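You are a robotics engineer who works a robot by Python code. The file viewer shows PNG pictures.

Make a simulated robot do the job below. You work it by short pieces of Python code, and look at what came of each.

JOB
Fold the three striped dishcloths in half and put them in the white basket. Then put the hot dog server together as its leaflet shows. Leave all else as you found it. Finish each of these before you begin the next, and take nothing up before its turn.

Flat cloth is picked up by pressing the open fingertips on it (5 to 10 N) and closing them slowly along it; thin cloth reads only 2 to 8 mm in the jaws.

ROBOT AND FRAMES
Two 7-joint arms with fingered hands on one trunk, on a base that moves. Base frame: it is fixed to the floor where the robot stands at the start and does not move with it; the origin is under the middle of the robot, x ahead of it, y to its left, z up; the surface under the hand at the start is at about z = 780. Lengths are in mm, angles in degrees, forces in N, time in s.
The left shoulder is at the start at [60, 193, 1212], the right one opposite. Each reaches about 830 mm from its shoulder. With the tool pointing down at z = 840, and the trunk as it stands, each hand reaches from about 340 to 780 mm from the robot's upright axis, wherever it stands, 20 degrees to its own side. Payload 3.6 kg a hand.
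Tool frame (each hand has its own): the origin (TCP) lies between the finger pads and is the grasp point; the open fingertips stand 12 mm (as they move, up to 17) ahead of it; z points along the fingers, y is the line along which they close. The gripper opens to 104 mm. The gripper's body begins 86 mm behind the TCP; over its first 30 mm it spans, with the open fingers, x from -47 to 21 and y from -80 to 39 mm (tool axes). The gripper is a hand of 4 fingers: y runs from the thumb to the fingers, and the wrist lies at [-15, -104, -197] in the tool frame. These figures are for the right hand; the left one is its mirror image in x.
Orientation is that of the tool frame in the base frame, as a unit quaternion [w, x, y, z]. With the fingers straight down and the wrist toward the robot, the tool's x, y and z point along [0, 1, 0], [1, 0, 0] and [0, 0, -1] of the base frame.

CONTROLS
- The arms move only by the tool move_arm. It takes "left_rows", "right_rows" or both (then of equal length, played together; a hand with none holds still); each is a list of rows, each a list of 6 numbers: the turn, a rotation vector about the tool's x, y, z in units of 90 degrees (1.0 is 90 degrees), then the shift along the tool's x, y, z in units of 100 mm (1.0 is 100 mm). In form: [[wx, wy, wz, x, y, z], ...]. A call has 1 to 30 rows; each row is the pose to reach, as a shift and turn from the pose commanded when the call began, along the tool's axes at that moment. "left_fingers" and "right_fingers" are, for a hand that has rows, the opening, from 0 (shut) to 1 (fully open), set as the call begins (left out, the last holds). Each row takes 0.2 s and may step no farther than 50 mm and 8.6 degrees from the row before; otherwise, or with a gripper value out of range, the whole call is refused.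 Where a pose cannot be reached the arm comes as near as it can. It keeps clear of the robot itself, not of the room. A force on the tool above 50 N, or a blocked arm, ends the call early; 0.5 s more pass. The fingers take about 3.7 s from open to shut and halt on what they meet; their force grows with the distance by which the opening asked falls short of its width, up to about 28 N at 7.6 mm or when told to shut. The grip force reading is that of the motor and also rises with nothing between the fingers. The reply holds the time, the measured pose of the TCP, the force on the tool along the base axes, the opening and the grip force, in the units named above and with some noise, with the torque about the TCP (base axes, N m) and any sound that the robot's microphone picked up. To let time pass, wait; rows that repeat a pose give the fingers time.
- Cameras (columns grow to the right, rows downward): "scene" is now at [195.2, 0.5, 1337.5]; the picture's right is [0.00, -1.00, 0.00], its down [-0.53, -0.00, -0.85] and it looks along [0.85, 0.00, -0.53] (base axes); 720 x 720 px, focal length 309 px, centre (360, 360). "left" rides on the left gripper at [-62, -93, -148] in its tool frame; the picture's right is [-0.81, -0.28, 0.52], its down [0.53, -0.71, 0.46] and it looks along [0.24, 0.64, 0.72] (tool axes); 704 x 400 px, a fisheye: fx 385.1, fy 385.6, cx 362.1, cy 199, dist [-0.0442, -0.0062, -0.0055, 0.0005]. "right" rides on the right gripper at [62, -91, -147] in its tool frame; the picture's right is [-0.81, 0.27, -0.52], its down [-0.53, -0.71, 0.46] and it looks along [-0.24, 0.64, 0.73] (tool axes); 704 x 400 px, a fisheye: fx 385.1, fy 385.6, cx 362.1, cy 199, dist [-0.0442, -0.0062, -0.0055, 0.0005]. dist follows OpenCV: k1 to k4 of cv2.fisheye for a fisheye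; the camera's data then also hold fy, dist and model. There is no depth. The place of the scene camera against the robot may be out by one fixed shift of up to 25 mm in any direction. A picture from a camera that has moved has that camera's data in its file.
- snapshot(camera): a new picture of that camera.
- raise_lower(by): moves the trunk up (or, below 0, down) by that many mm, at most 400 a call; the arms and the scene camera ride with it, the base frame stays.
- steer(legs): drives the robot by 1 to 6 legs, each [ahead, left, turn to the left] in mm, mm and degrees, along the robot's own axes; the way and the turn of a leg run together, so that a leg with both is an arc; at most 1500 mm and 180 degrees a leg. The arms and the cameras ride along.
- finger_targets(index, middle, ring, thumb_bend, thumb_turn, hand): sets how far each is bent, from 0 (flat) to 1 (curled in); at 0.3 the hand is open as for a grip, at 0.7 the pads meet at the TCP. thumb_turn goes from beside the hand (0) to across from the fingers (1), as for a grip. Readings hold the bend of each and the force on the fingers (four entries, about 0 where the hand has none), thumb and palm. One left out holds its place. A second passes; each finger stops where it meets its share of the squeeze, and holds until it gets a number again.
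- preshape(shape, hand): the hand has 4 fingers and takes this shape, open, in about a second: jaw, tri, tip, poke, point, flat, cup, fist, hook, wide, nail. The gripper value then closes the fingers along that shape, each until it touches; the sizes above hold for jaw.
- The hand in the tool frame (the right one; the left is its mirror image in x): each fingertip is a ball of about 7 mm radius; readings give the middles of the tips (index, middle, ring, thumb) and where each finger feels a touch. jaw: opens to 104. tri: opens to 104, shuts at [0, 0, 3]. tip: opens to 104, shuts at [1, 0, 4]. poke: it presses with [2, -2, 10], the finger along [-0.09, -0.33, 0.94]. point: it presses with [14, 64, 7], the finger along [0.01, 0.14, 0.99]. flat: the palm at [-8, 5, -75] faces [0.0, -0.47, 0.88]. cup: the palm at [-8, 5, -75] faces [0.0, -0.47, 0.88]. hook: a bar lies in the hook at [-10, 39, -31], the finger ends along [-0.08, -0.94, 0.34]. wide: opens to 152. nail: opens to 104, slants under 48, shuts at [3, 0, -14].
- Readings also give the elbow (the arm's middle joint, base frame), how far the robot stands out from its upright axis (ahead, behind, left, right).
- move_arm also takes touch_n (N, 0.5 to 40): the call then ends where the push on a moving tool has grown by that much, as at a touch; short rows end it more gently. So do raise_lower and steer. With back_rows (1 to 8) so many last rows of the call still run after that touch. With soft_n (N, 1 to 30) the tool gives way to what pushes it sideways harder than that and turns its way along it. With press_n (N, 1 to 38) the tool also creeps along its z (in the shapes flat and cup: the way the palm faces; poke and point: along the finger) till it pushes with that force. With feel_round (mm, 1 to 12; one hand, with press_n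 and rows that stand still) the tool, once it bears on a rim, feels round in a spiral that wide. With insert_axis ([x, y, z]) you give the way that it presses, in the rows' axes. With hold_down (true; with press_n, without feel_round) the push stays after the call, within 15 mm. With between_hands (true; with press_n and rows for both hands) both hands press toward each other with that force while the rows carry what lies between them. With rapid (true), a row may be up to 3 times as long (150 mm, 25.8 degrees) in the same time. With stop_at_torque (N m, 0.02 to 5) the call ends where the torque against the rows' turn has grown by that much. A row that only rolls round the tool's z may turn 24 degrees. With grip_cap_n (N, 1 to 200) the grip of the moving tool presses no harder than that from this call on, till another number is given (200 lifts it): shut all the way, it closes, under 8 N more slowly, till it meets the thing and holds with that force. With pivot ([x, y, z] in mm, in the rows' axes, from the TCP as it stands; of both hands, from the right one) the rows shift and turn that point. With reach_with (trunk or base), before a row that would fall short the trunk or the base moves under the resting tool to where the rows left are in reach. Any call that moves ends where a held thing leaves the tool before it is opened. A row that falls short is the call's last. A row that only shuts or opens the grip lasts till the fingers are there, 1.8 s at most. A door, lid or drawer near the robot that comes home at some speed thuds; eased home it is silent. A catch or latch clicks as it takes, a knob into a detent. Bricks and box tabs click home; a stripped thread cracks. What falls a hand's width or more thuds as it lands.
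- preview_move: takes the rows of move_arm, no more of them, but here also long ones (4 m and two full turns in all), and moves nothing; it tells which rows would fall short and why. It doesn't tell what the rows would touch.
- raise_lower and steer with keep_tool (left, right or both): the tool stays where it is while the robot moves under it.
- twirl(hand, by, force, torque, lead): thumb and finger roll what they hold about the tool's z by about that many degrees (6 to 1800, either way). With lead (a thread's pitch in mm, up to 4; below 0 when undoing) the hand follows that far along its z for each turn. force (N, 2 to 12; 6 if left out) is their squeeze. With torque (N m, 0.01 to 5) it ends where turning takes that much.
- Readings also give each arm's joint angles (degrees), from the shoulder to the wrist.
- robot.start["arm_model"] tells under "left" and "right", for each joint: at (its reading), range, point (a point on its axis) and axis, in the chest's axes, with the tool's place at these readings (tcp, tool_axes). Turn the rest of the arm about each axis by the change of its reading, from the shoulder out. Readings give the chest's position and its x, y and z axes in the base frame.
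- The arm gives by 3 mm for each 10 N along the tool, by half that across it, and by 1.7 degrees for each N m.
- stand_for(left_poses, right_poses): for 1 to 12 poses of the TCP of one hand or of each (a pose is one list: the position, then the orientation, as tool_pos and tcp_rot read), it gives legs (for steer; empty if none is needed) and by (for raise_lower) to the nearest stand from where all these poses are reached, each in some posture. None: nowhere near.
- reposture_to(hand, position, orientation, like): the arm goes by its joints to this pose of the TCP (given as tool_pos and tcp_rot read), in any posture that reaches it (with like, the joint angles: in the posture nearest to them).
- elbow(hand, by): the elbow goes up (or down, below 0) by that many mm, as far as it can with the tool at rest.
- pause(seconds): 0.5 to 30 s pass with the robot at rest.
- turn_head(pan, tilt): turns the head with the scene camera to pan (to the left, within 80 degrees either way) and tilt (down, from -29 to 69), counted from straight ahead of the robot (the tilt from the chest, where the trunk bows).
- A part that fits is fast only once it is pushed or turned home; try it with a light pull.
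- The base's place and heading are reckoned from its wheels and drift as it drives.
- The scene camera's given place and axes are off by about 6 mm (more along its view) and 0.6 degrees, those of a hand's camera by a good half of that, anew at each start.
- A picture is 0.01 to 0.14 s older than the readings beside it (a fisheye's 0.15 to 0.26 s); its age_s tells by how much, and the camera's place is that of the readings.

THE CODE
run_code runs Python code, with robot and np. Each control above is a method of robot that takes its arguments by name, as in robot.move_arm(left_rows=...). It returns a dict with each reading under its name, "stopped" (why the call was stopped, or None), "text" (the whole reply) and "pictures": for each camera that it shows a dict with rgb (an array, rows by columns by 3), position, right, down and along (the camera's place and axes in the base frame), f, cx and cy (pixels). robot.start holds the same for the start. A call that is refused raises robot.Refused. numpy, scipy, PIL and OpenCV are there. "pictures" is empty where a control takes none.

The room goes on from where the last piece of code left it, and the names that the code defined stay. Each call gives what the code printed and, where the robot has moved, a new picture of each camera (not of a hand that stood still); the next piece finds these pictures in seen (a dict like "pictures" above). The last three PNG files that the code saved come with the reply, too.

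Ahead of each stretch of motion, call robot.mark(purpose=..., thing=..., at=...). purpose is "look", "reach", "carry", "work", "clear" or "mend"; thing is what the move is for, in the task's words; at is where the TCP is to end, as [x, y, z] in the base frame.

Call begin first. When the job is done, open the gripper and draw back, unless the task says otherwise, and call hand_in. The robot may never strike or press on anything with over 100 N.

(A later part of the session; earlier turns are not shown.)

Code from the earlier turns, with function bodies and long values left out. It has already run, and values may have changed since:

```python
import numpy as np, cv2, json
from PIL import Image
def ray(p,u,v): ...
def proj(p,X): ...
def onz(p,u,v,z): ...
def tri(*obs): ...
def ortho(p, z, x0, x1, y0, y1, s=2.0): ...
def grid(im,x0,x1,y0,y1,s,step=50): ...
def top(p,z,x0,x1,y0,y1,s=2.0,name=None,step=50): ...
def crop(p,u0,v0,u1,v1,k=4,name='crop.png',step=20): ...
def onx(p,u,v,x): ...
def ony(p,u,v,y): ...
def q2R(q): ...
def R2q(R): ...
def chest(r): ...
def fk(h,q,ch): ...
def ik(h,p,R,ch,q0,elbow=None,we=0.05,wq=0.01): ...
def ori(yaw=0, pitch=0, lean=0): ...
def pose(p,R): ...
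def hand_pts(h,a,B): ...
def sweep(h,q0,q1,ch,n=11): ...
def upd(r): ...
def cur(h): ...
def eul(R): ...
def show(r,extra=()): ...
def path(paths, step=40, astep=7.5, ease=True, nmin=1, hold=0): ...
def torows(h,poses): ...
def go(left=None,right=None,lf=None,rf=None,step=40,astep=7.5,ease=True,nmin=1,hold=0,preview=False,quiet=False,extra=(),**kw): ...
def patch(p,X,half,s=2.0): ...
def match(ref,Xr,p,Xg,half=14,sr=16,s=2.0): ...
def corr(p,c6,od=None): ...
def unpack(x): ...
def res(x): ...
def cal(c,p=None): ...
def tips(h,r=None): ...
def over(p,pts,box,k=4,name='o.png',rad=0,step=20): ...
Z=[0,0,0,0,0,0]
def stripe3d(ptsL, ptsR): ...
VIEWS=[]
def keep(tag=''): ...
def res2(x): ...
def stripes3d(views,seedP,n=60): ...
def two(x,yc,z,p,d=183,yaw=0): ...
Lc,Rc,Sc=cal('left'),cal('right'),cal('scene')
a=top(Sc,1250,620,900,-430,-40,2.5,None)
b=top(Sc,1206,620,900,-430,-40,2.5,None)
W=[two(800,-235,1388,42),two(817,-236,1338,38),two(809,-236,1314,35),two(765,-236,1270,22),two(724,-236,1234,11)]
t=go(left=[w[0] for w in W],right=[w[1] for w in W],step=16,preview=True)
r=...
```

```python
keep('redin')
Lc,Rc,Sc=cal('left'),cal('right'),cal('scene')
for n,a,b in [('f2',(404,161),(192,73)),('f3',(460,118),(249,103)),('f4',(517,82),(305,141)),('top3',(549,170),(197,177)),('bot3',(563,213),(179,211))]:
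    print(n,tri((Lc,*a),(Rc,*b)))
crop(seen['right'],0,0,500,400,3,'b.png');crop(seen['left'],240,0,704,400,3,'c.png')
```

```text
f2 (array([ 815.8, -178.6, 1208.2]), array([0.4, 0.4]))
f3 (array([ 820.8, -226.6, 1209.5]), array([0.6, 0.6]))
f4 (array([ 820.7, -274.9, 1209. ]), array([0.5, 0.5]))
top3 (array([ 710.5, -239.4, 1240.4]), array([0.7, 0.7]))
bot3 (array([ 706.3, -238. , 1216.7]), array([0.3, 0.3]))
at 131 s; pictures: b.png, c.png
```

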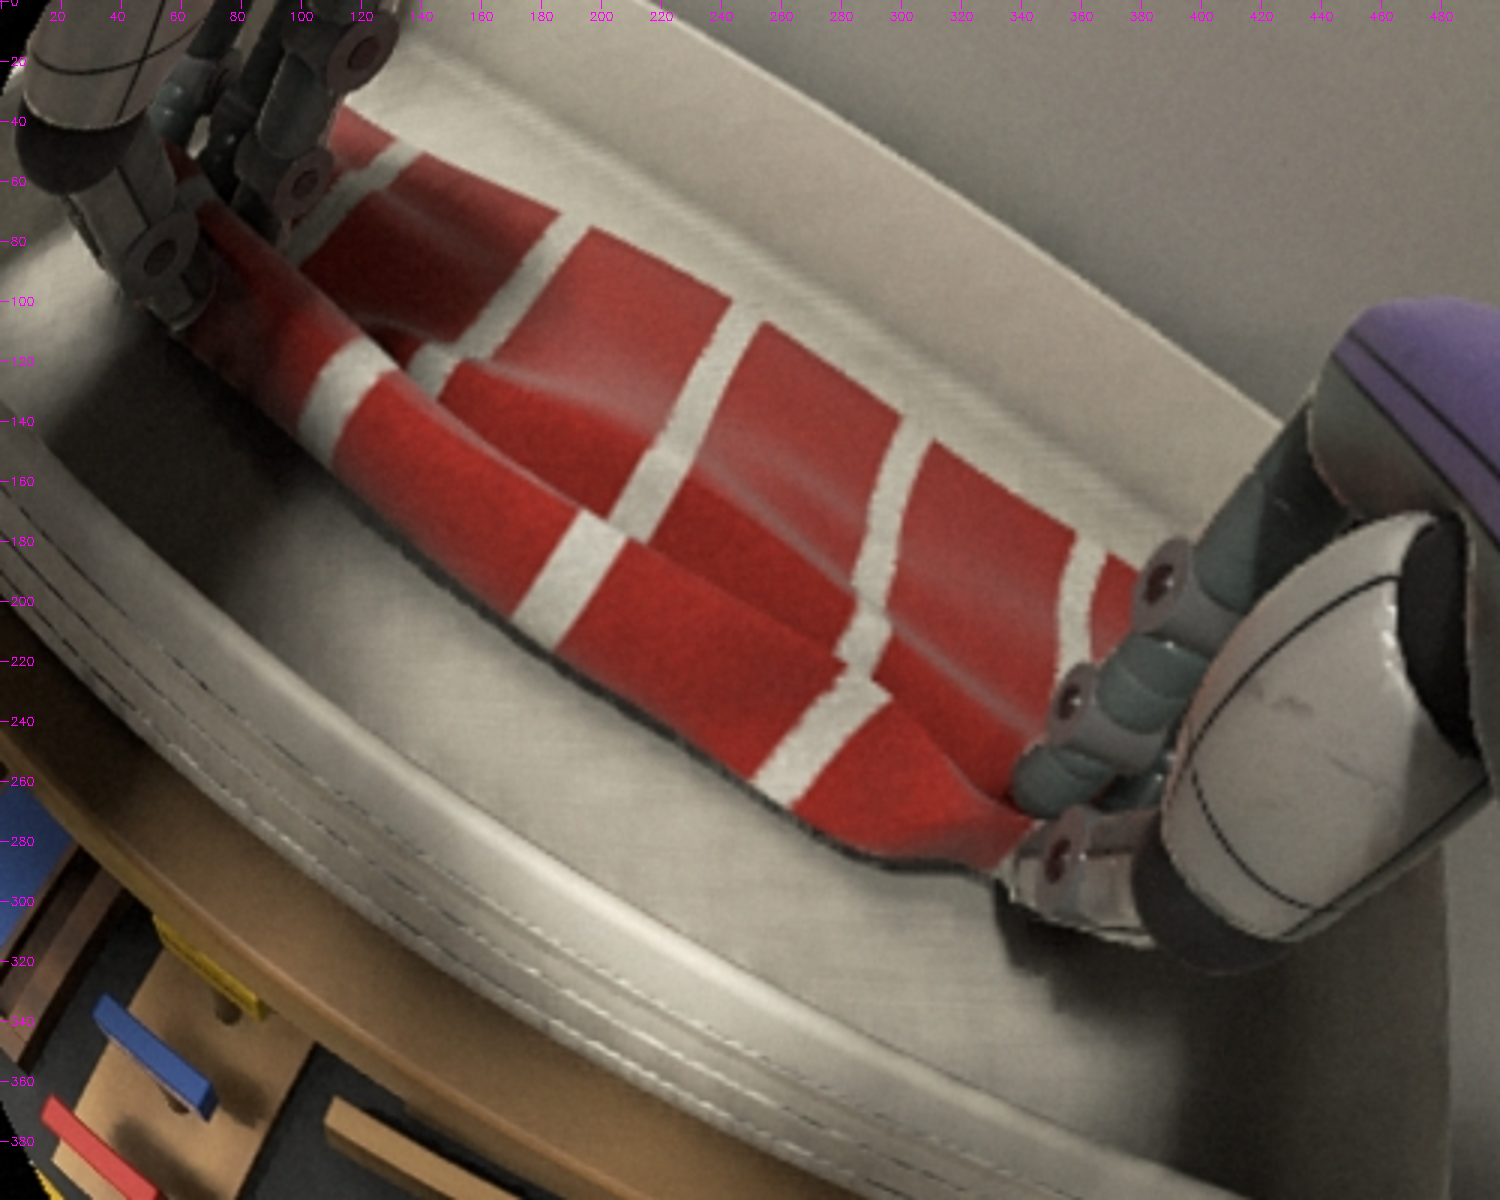

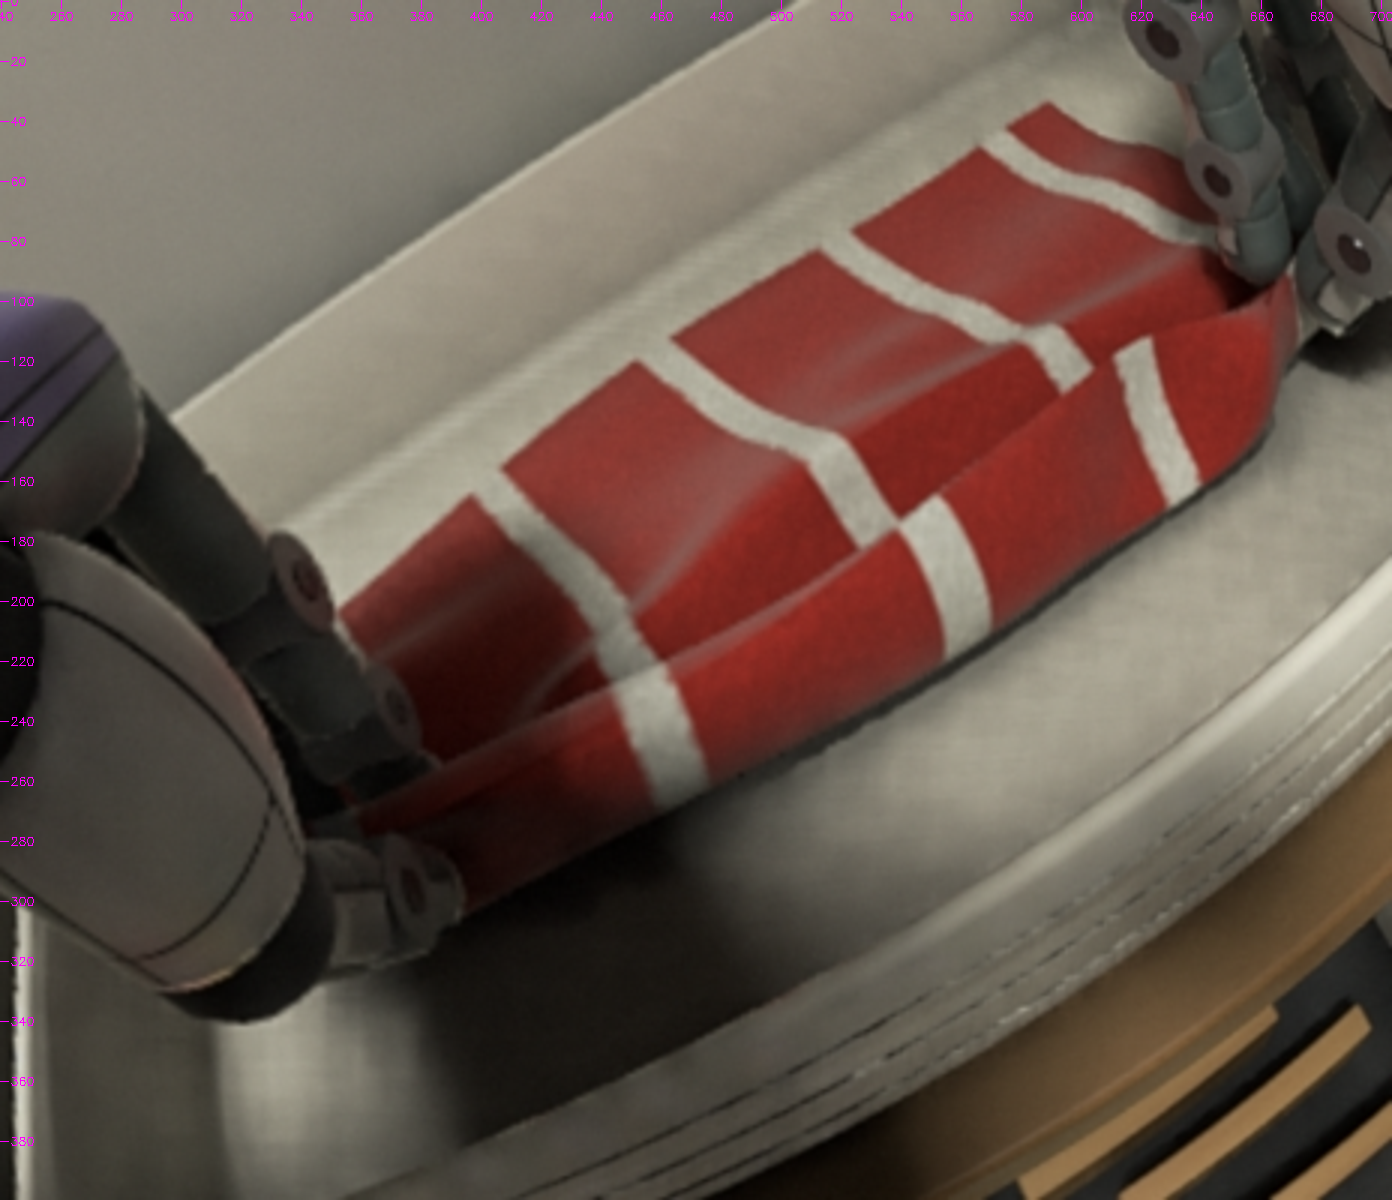

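```python
w=two(723,-236,1226,9)
r=go(left=[w[0]],right=[w[1]],step=8,quiet=True)
robot.mark(purpose='clear',thing='red dishcloth',at=[730,-327,1310])
w=two(726,-236,1227,8)
r=go(left=[w[0]],right=[w[1]],nmin=6,lf=0.3,rf=0.3,grip_cap_n=200)
W=[two(728,-236,1265,10),two(715,-232,1320,22)]
r=go(left=[w[0] for w in W],right=[w[1] for w in W],step=20)
```

```text
t 133.6 stopped None | base [165.6, 2.6, -0.5] chest [152.7, 1.6, 1312.2] out [620.0, 260.0, 260.0, 400.0]
  left [726.2, -144.7, 1226.7] ypl [0.2 8.1 0.3] F [0.2, -0.1, 0.3] w 29.7 g 0.1 elb [476.0, 131.0, 1362.0] q [107, -6, -84, 64, 54, -83, 71]
  right [725.8, -327.7, 1227.4] ypl [0.1 7.9 0.1] F [-0.4, 0.1, -0.6] w 30.8 g 0.1 elb [429.0, -308.0, 1174.0] q [65, 21, 5, 91, 20, -105, -5]
  * left joints allow a turn about the tool's z of [90.0, -30.0]
  * right joints allow a turn about the tool's z of [40.0, -80.0]
t 135.3 stopped None | base [165.6, 2.5, -0.5] chest [152.5, 1.7, 1312.5] out [600.0, 260.0, 260.0, 400.0]
  left [715.3, -140.3, 1320.0] ypl [ 0.1 21.8 -0.2] F [0.2, 0.3, 0.1] w 29.7 g 0.1 elb [463.0, 148.0, 1419.0] q [118, -3, -87, 74, 52, -85, 78]
  right [715.5, -323.2, 1319.0] ypl [-0.3 21.9  0.1] F [-0.1, -0.1, -0.4] w 30.8 g 0.0 elb [438.0, -309.0, 1196.0] q [69, 21, 8, 100, 21, -105, -3]
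  * left joints allow a turn about the tool's z of [100.0, -40.0]
  * right joints allow a turn about the tool's z of [40.0, -110.0]
at 135 s; pictures: scene, right, left
```

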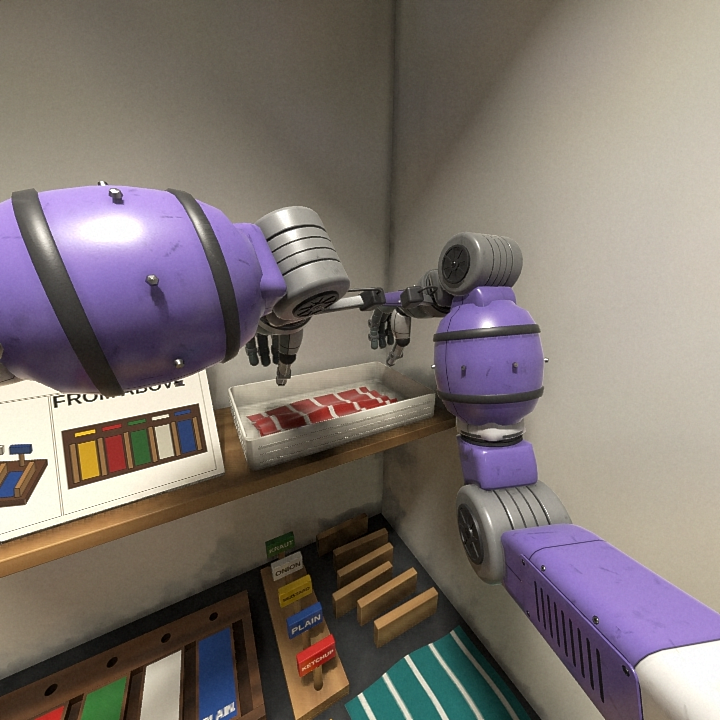

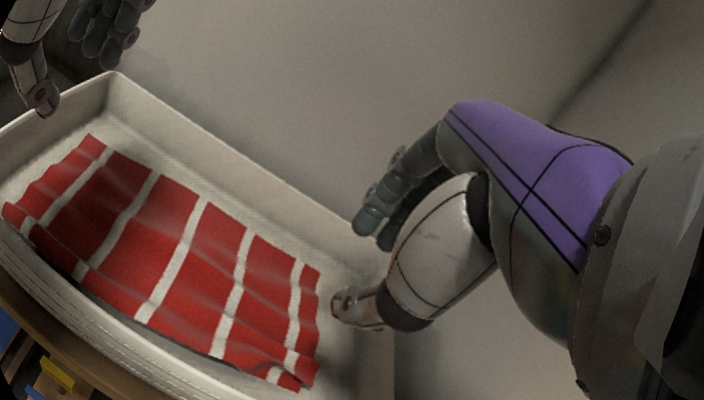

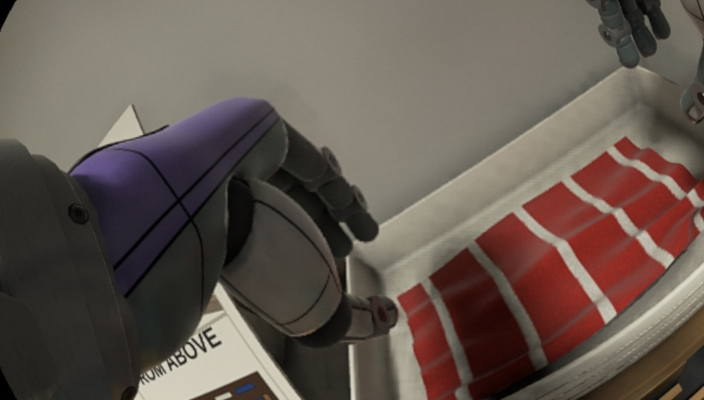

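```python
keep('reddone')
Lc,Rc,Sc=cal('left'),cal('right'),cal('scene')
a=top(Rc,1213,650,870,-400,-70,3,None);b=top(Lc,1213,650,870,-400,-70,3,None)
Image.fromarray(np.hstack([a,b])).save('a.png')
crop(seen['right'],0,110,340,400,4,'b.png')
```

```text
at 135 s; pictures: a.png, b.png
```

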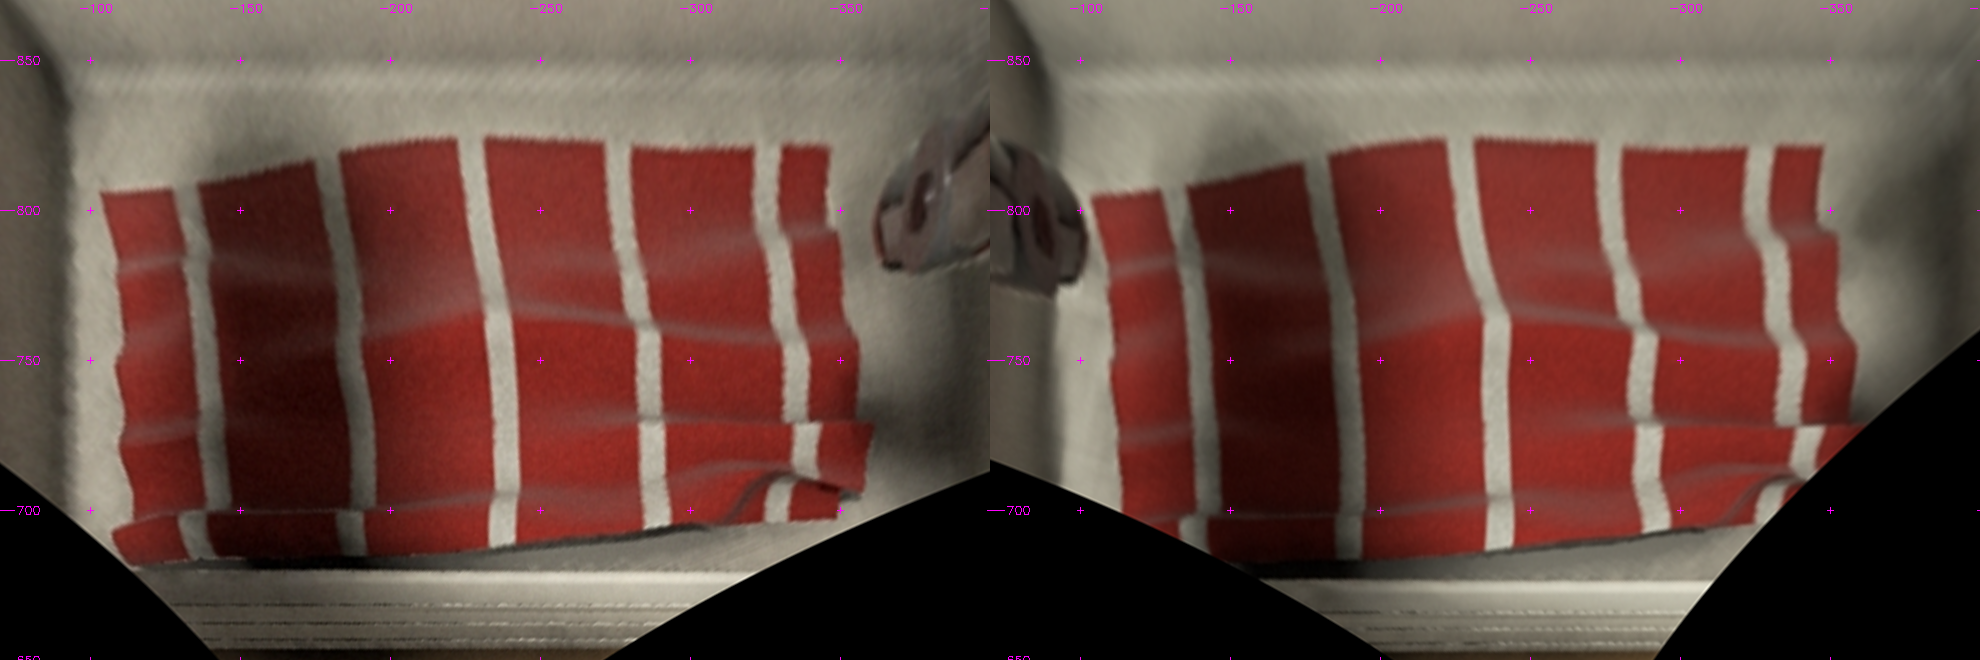

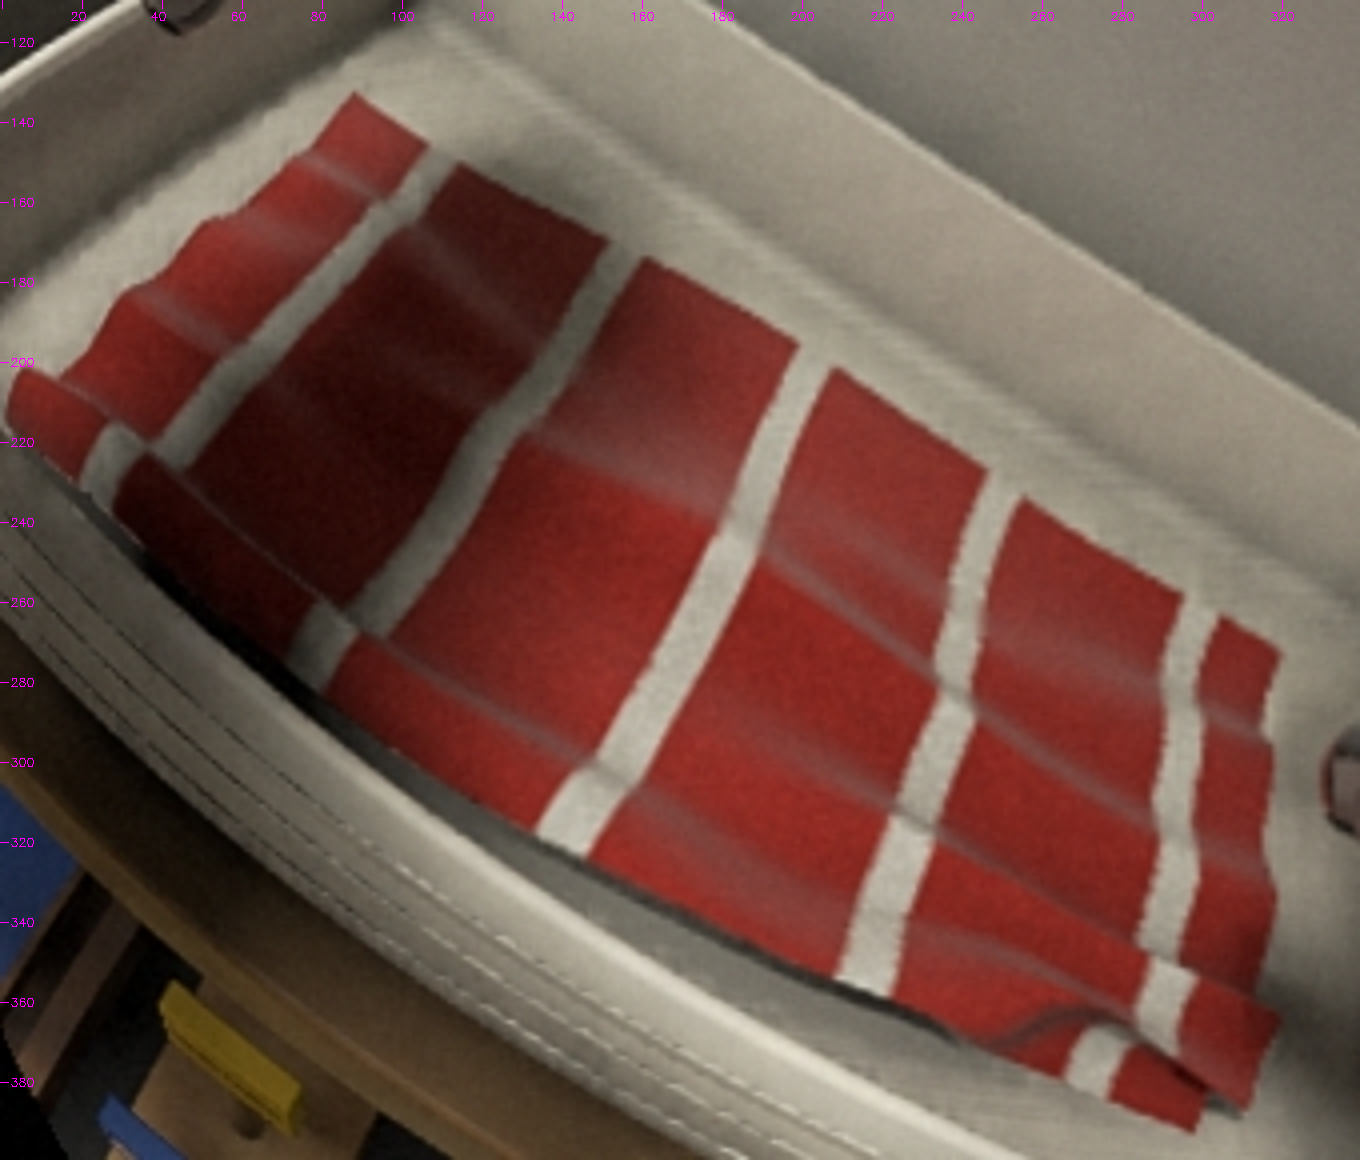

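```python
robot.mark(purpose='reach',thing='yellow dishcloth',at=[438,-109,880])
r=upd(robot.steer(legs=[[-140,0,0]]));show(r)
r=upd(robot.turn_head(pan=-8,tilt=58))
p=robot.snapshot(camera='scene')['pictures']['scene']
top(cal('scene',p),782,260,640,-450,150,2,'a.png')
```

```text
t 137.2 stopped None | base [25.4, 1.9, -0.1] chest [11.0, 2.8, 1312.5] out [600.0, 260.0, 260.0, 400.0]
  left [573.9, -139.6, 1319.3] ypl [ 0.1 21.7 -0.1] F [0.3, 0.1, 0.1] w 29.7 g 0.0 elb [321.0, 148.0, 1419.0] q [118, -3, -87, 74, 52, -84, 78]
  right [573.6, -322.6, 1318.4] ypl [-0.3 21.9  0.1] F [0.0, 0.0, -0.6] w 30.8 g 0.1 elb [295.0, -309.0, 1196.0] q [69, 21, 8, 100, 22, -105, -3]
at 139 s; pictures: scene, right, left, a.png
```

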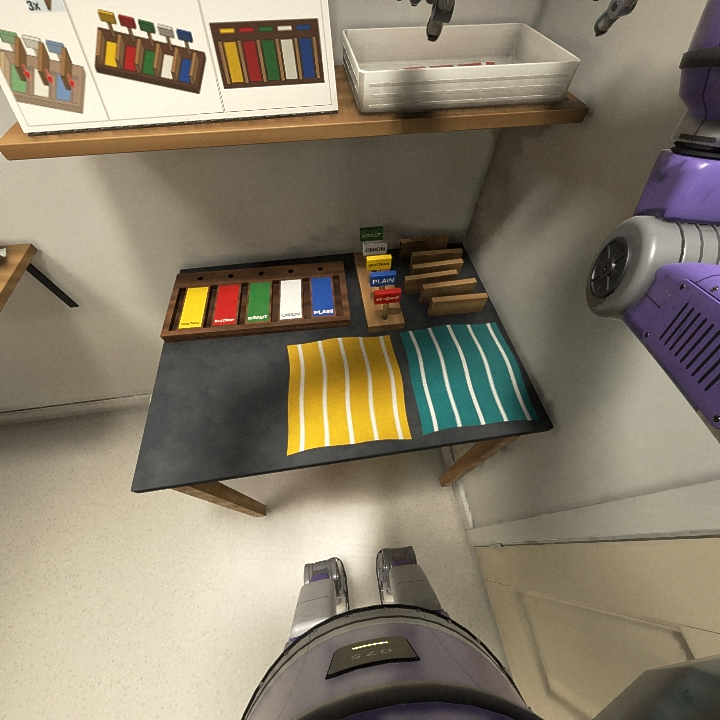

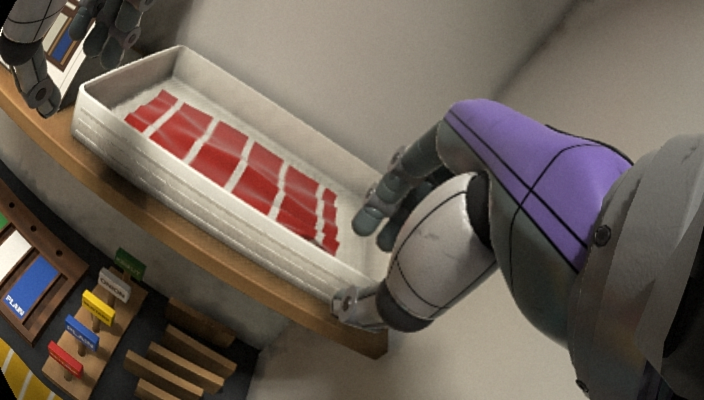

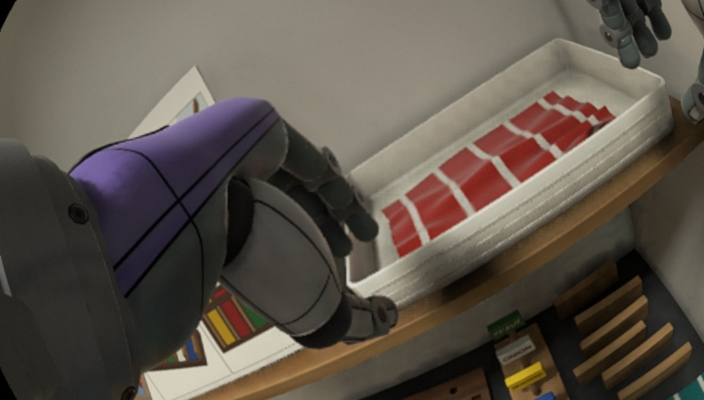

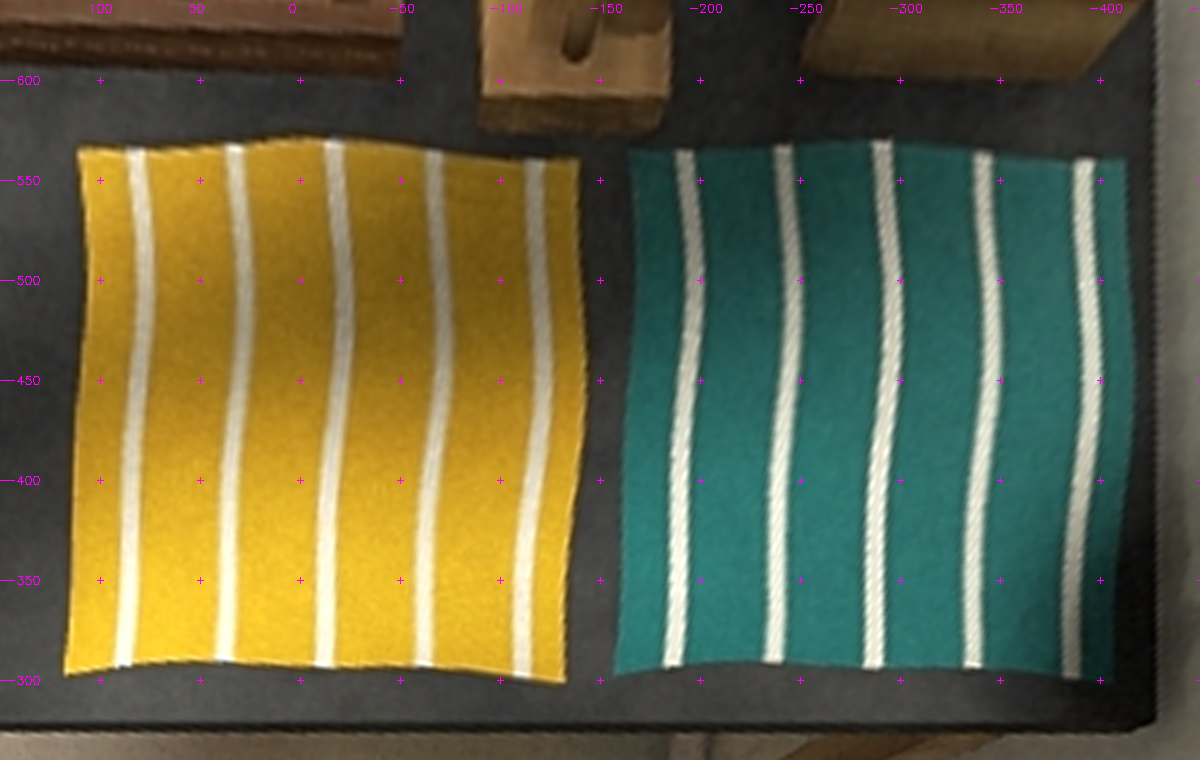

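```python
o5=ori(0,1.0)
W=[two(520,-190,1230,22),two(450,-60,1000,12)]
Lw=[w[0] for w in W]+[((436,78,850),o5),((436,78,799),o5)];Rw=[w[1] for w in W]+[((432,-108,850),o5),((432,-108,799),o5)]
t=go(left=Lw,right=Rw,step=36,preview=True)
if 'every row' in t:
    r=go(left=Lw,right=Rw,step=36,lf=0.72,rf=0.72)
    r=upd(robot.move_arm(left_rows=[Z]*6,right_rows=[Z]*6,press_n=4.5));show(r,('moment',))
```

```text
18 rows: every row is in reach
left fingertips at the last pose, as now bent (base frame): [[459.0, 73.0, 796.0], [458.0, 90.0, 796.0], [458.0, 106.0, 799.0], [413.0, 79.0, 796.0]]
right fingertips at the last pose, as now bent (base frame): [[455.0, -102.0, 795.0], [454.0, -119.0, 795.0], [455.0, -136.0, 799.0], [408.0, -108.0, 795.0]]
t 142.8 stopped None | base [25.2, 1.9, -0.1] chest [9.6, 2.9, 1312.7] out [480.0, 260.0, 390.0, 310.0]
  left [435.6, 78.8, 799.1] ypl [ 0.   0.9 -0.2] F [0.1, 0.1, 0.5] w 73.6 g 0.1 elb [288.0, 315.0, 1177.0] q [73, 27, -121, 96, 13, -60, 111]
  right [431.6, -107.6, 798.9] ypl [-0.  1. -0.] F [0.0, 0.2, 0.1] w 75.9 g 0.1 elb [61.0, -243.0, 1003.0] q [9, 12, -25, 98, -6, -60, 30]
  * left joints allow a turn about the tool's z of [160.0, -140.0]
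  * right joints allow a turn about the tool's z of [20.0, -200.0]
t 144.1 stopped None | base [25.2, 1.9, -0.1] chest [8.8, 2.8, 1312.8] out [480.0, 260.0, 390.0, 310.0]
  left [435.7, 78.9, 792.3] ypl [ 0.2  1.  -0.2] F [0.1, 0.3, 5.2] w 73.6 g 0.1 elb [286.0, 312.0, 1172.0] q [72, 27, -121, 94, 12, -60, 112]
      moment [0.03, 0.13, 0.01]
  right [432.1, -107.0, 792.0] ypl [ 0.   0.9 -0.1] F [-0.8, -0.1, 5.1] w 75.6 g 0.1 elb [62.0, -241.0, 1003.0] q [9, 12, -25, 96, -7, -59, 30]
      moment [-0.03, 0.12, -0.04]
  * left_mean force [0.16, 0.13, 0.83]
  * right_mean force [-0.35, 0.23, 1.12]
  * left joints allow a turn about the tool's z of [150.0, -140.0]
  * right joints allow a turn about the tool's z of [20.0, -170.0]
at 144 s; pictures: scene, right, left
```

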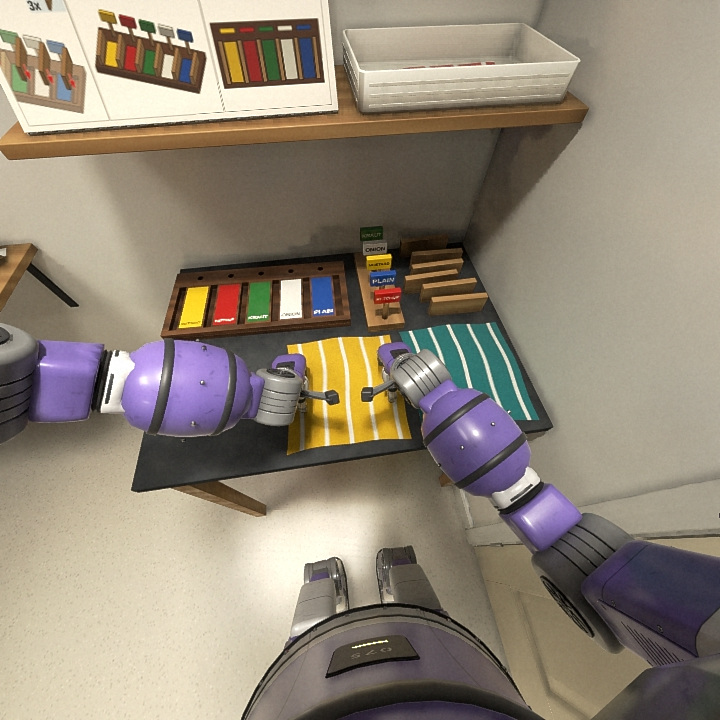

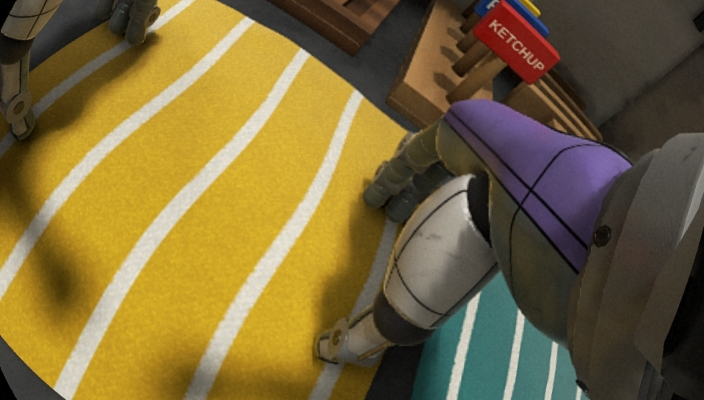

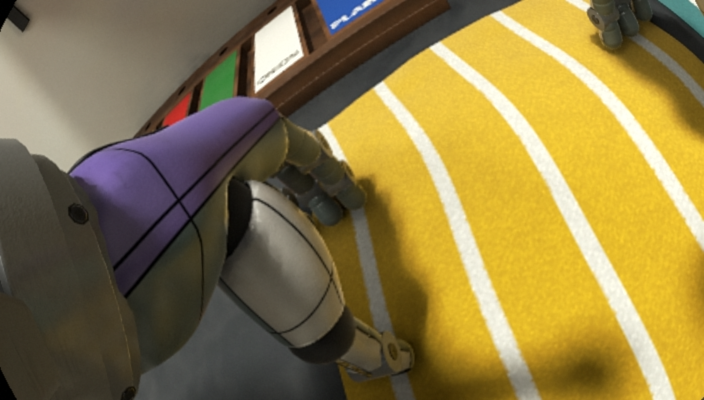

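```python
keep('yellowflat')
robot.mark(purpose='work',thing='yellow dishcloth',at=[432,-107,792])
r=upd(robot.move_arm(left_rows=[Z]*4,right_rows=[Z]*4,press_n=4.5,left_fingers=0.0,right_fingers=0.0,grip_cap_n=7.5));show(r,('moment','fingertips'))
```

```text
t 149.0 stopped None | base [25.2, 1.9, -0.1] chest [8.9, 2.8, 1312.7] out [460.0, 260.0, 390.0, 310.0]
  left [435.6, 78.4, 792.2] ypl [ 0.2  1.1 -0.1] F [0.6, 0.2, 6.2] w 4.2 g 7.3 elb [286.0, 313.0, 1171.0] q [72, 27, -120, 94, 12, -60, 111]
      moment [-0.03, 0.09, -0.03]
      fingertips [[-6.4, 3.7, 3.3], [10.8, 4.0, 3.6], [28.3, 0.3, 1.4], [0.5, -13.0, 1.7]]
  right [431.5, -107.2, 792.8] ypl [-0.  1. -0.] F [-2.2, -0.5, 5.3] w 4.8 g 8.0 elb [61.0, -241.0, 1003.0] q [9, 12, -25, 97, -7, -59, 30]
      moment [0.0, 0.0, 0.03]
      fingertips [[5.1, -10.4, -0.7], [-10.9, 4.0, 3.1], [-27.8, -0.6, -0.7], [0.1, -19.7, 1.9]]
  * left_mean force [0.37, -0.15, 4.46]
  * right_mean force [-2.29, -0.36, 5.2]
  * left joints allow a turn about the tool's z of [150.0, -140.0]
  * right joints allow a turn about the tool's z of [20.0, -170.0]
at 149 s; pictures: scene, right, left
```

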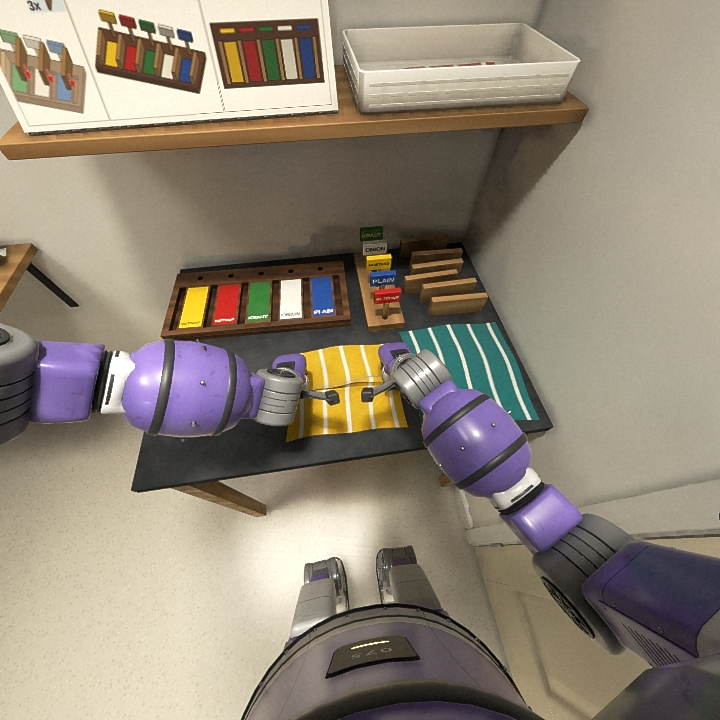

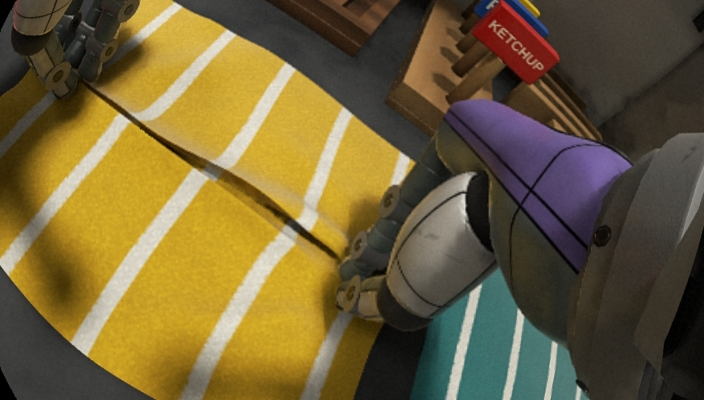

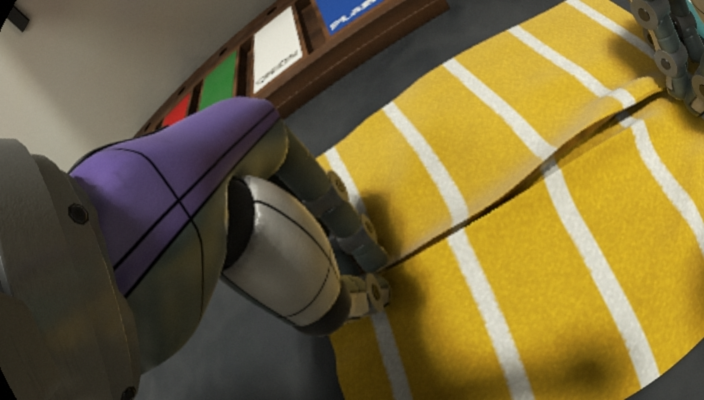

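```python
keep('yellowpinch')
Lc,Rc,Sc=cal('left'),cal('right'),cal('scene')
top(Sc,782,290,600,-170,140,3,'a.png')
crop(seen['right'],0,0,440,400,3,'b.png');crop(seen['left'],300,0,704,400,3,'c.png')
```

```text
at 149 s; pictures: a.png, b.png, c.png
```

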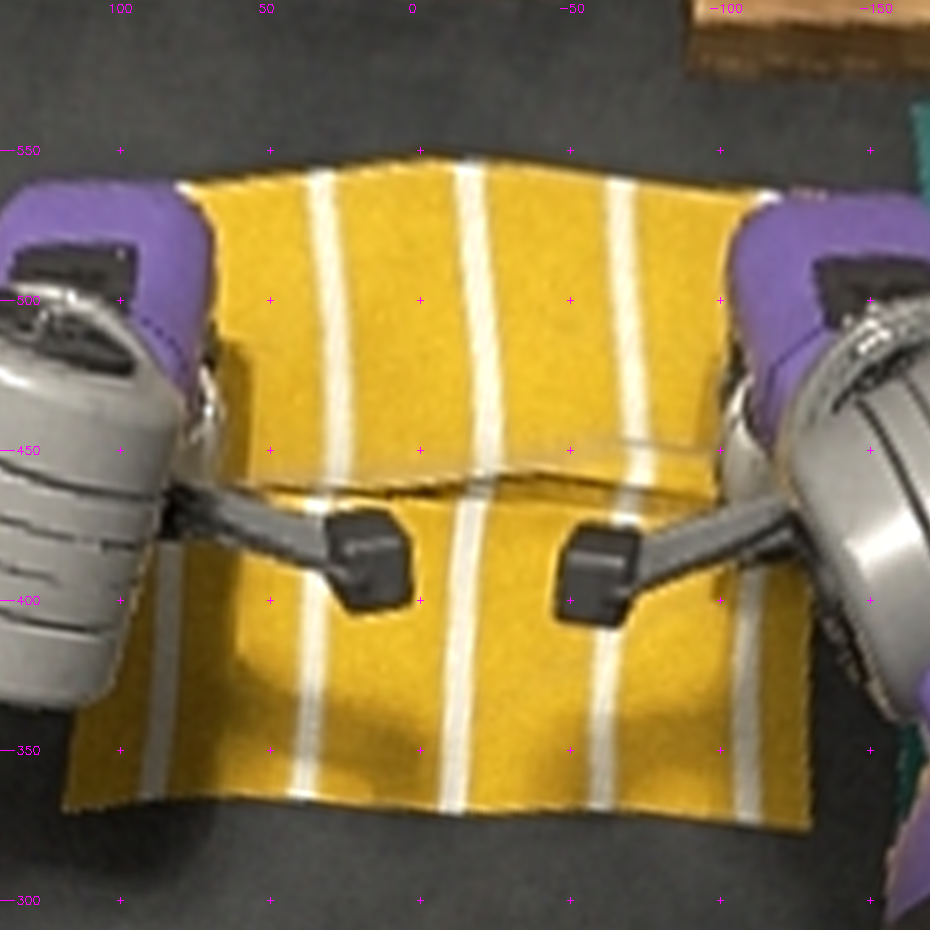

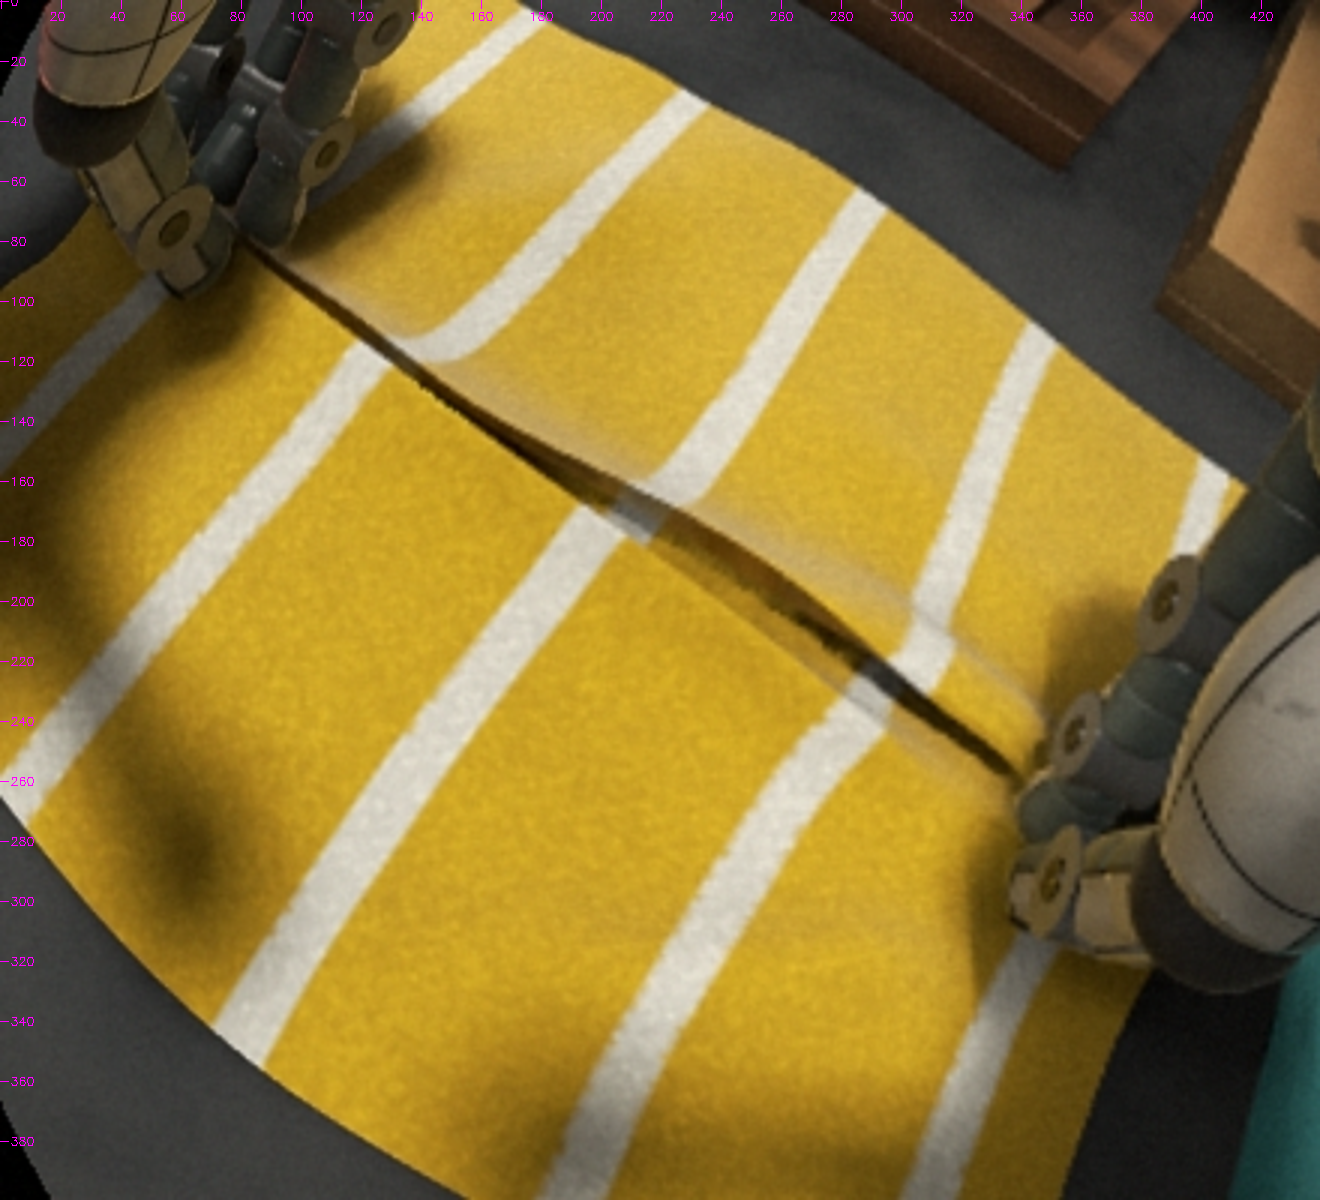

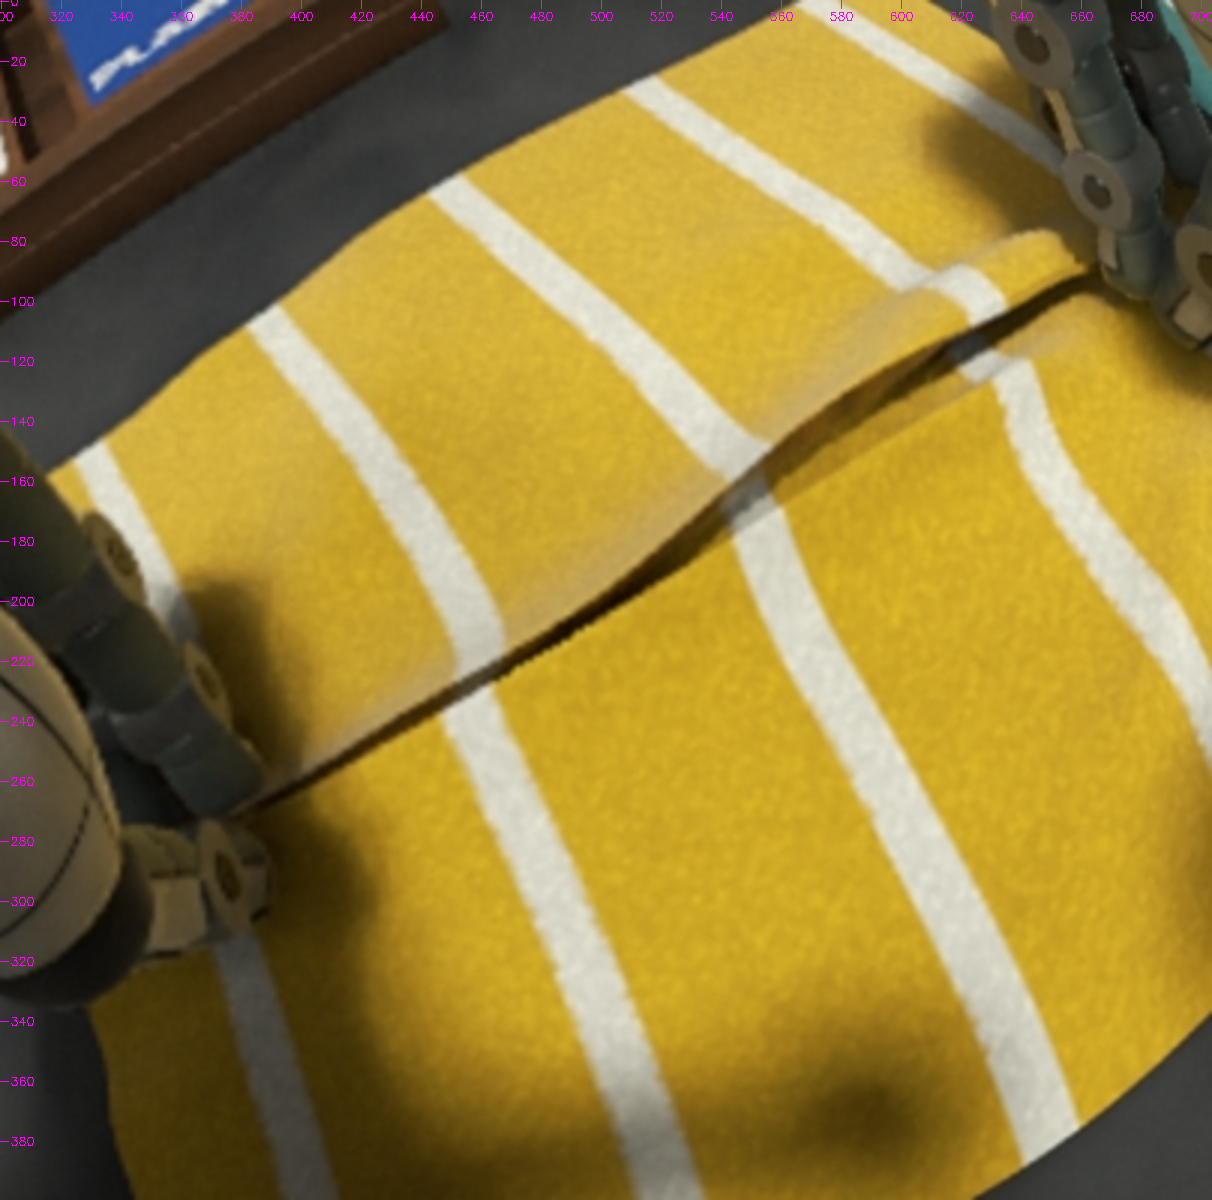

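```python
pl,Rl=cur('left');pr,Rr=cur('right')
r=go(left=[(pl+[0,0,32],o5)],right=[(pr+[0,0,32],o5)],step=7,extra=('fingertips',))
```

```text
t 150.2 stopped stopped in row 5 (right hand): the held thing left the tool; the commanded pose is now the measured one | base [25.2, 1.9, -0.1] chest [9.7, 2.8, 1312.7] out [460.0, 260.0, 400.0, 310.0]
  left [435.6, 79.0, 813.6] ypl [ 0.2  1.1 -0.1] F [0.1, 0.0, -0.3] w 0.0 g 7.2 elb [287.0, 322.0, 1183.0] q [74, 29, -120, 99, 14, -62, 110]
      fingertips [[-5.8, 2.8, 4.4], [11.4, 1.7, 3.2], [28.3, 0.3, 1.4], [-1.0, -12.2, 2.0]]
  right [431.4, -108.0, 814.0] ypl [-0.2  1.  -0. ] F [-0.1, 0.0, -0.4] w 0.0 g 0.1 elb [61.0, -244.0, 1003.0] q [9, 12, -24, 101, -6, -63, 29]
      fingertips [[6.1, -3.9, 2.5], [-10.2, -0.3, 3.7], [-27.8, -0.6, -0.7], [-0.2, -16.4, 2.4]]
  * left joints allow a turn about the tool's z of [360.0, -140.0]
  * right joints allow a turn about the tool's z of [20.0, -210.0]
  * stopped in row 5 (right hand) the held thing left the tool; the commanded pose is now the measured one
at 151 s; pictures: scene, right, left
```

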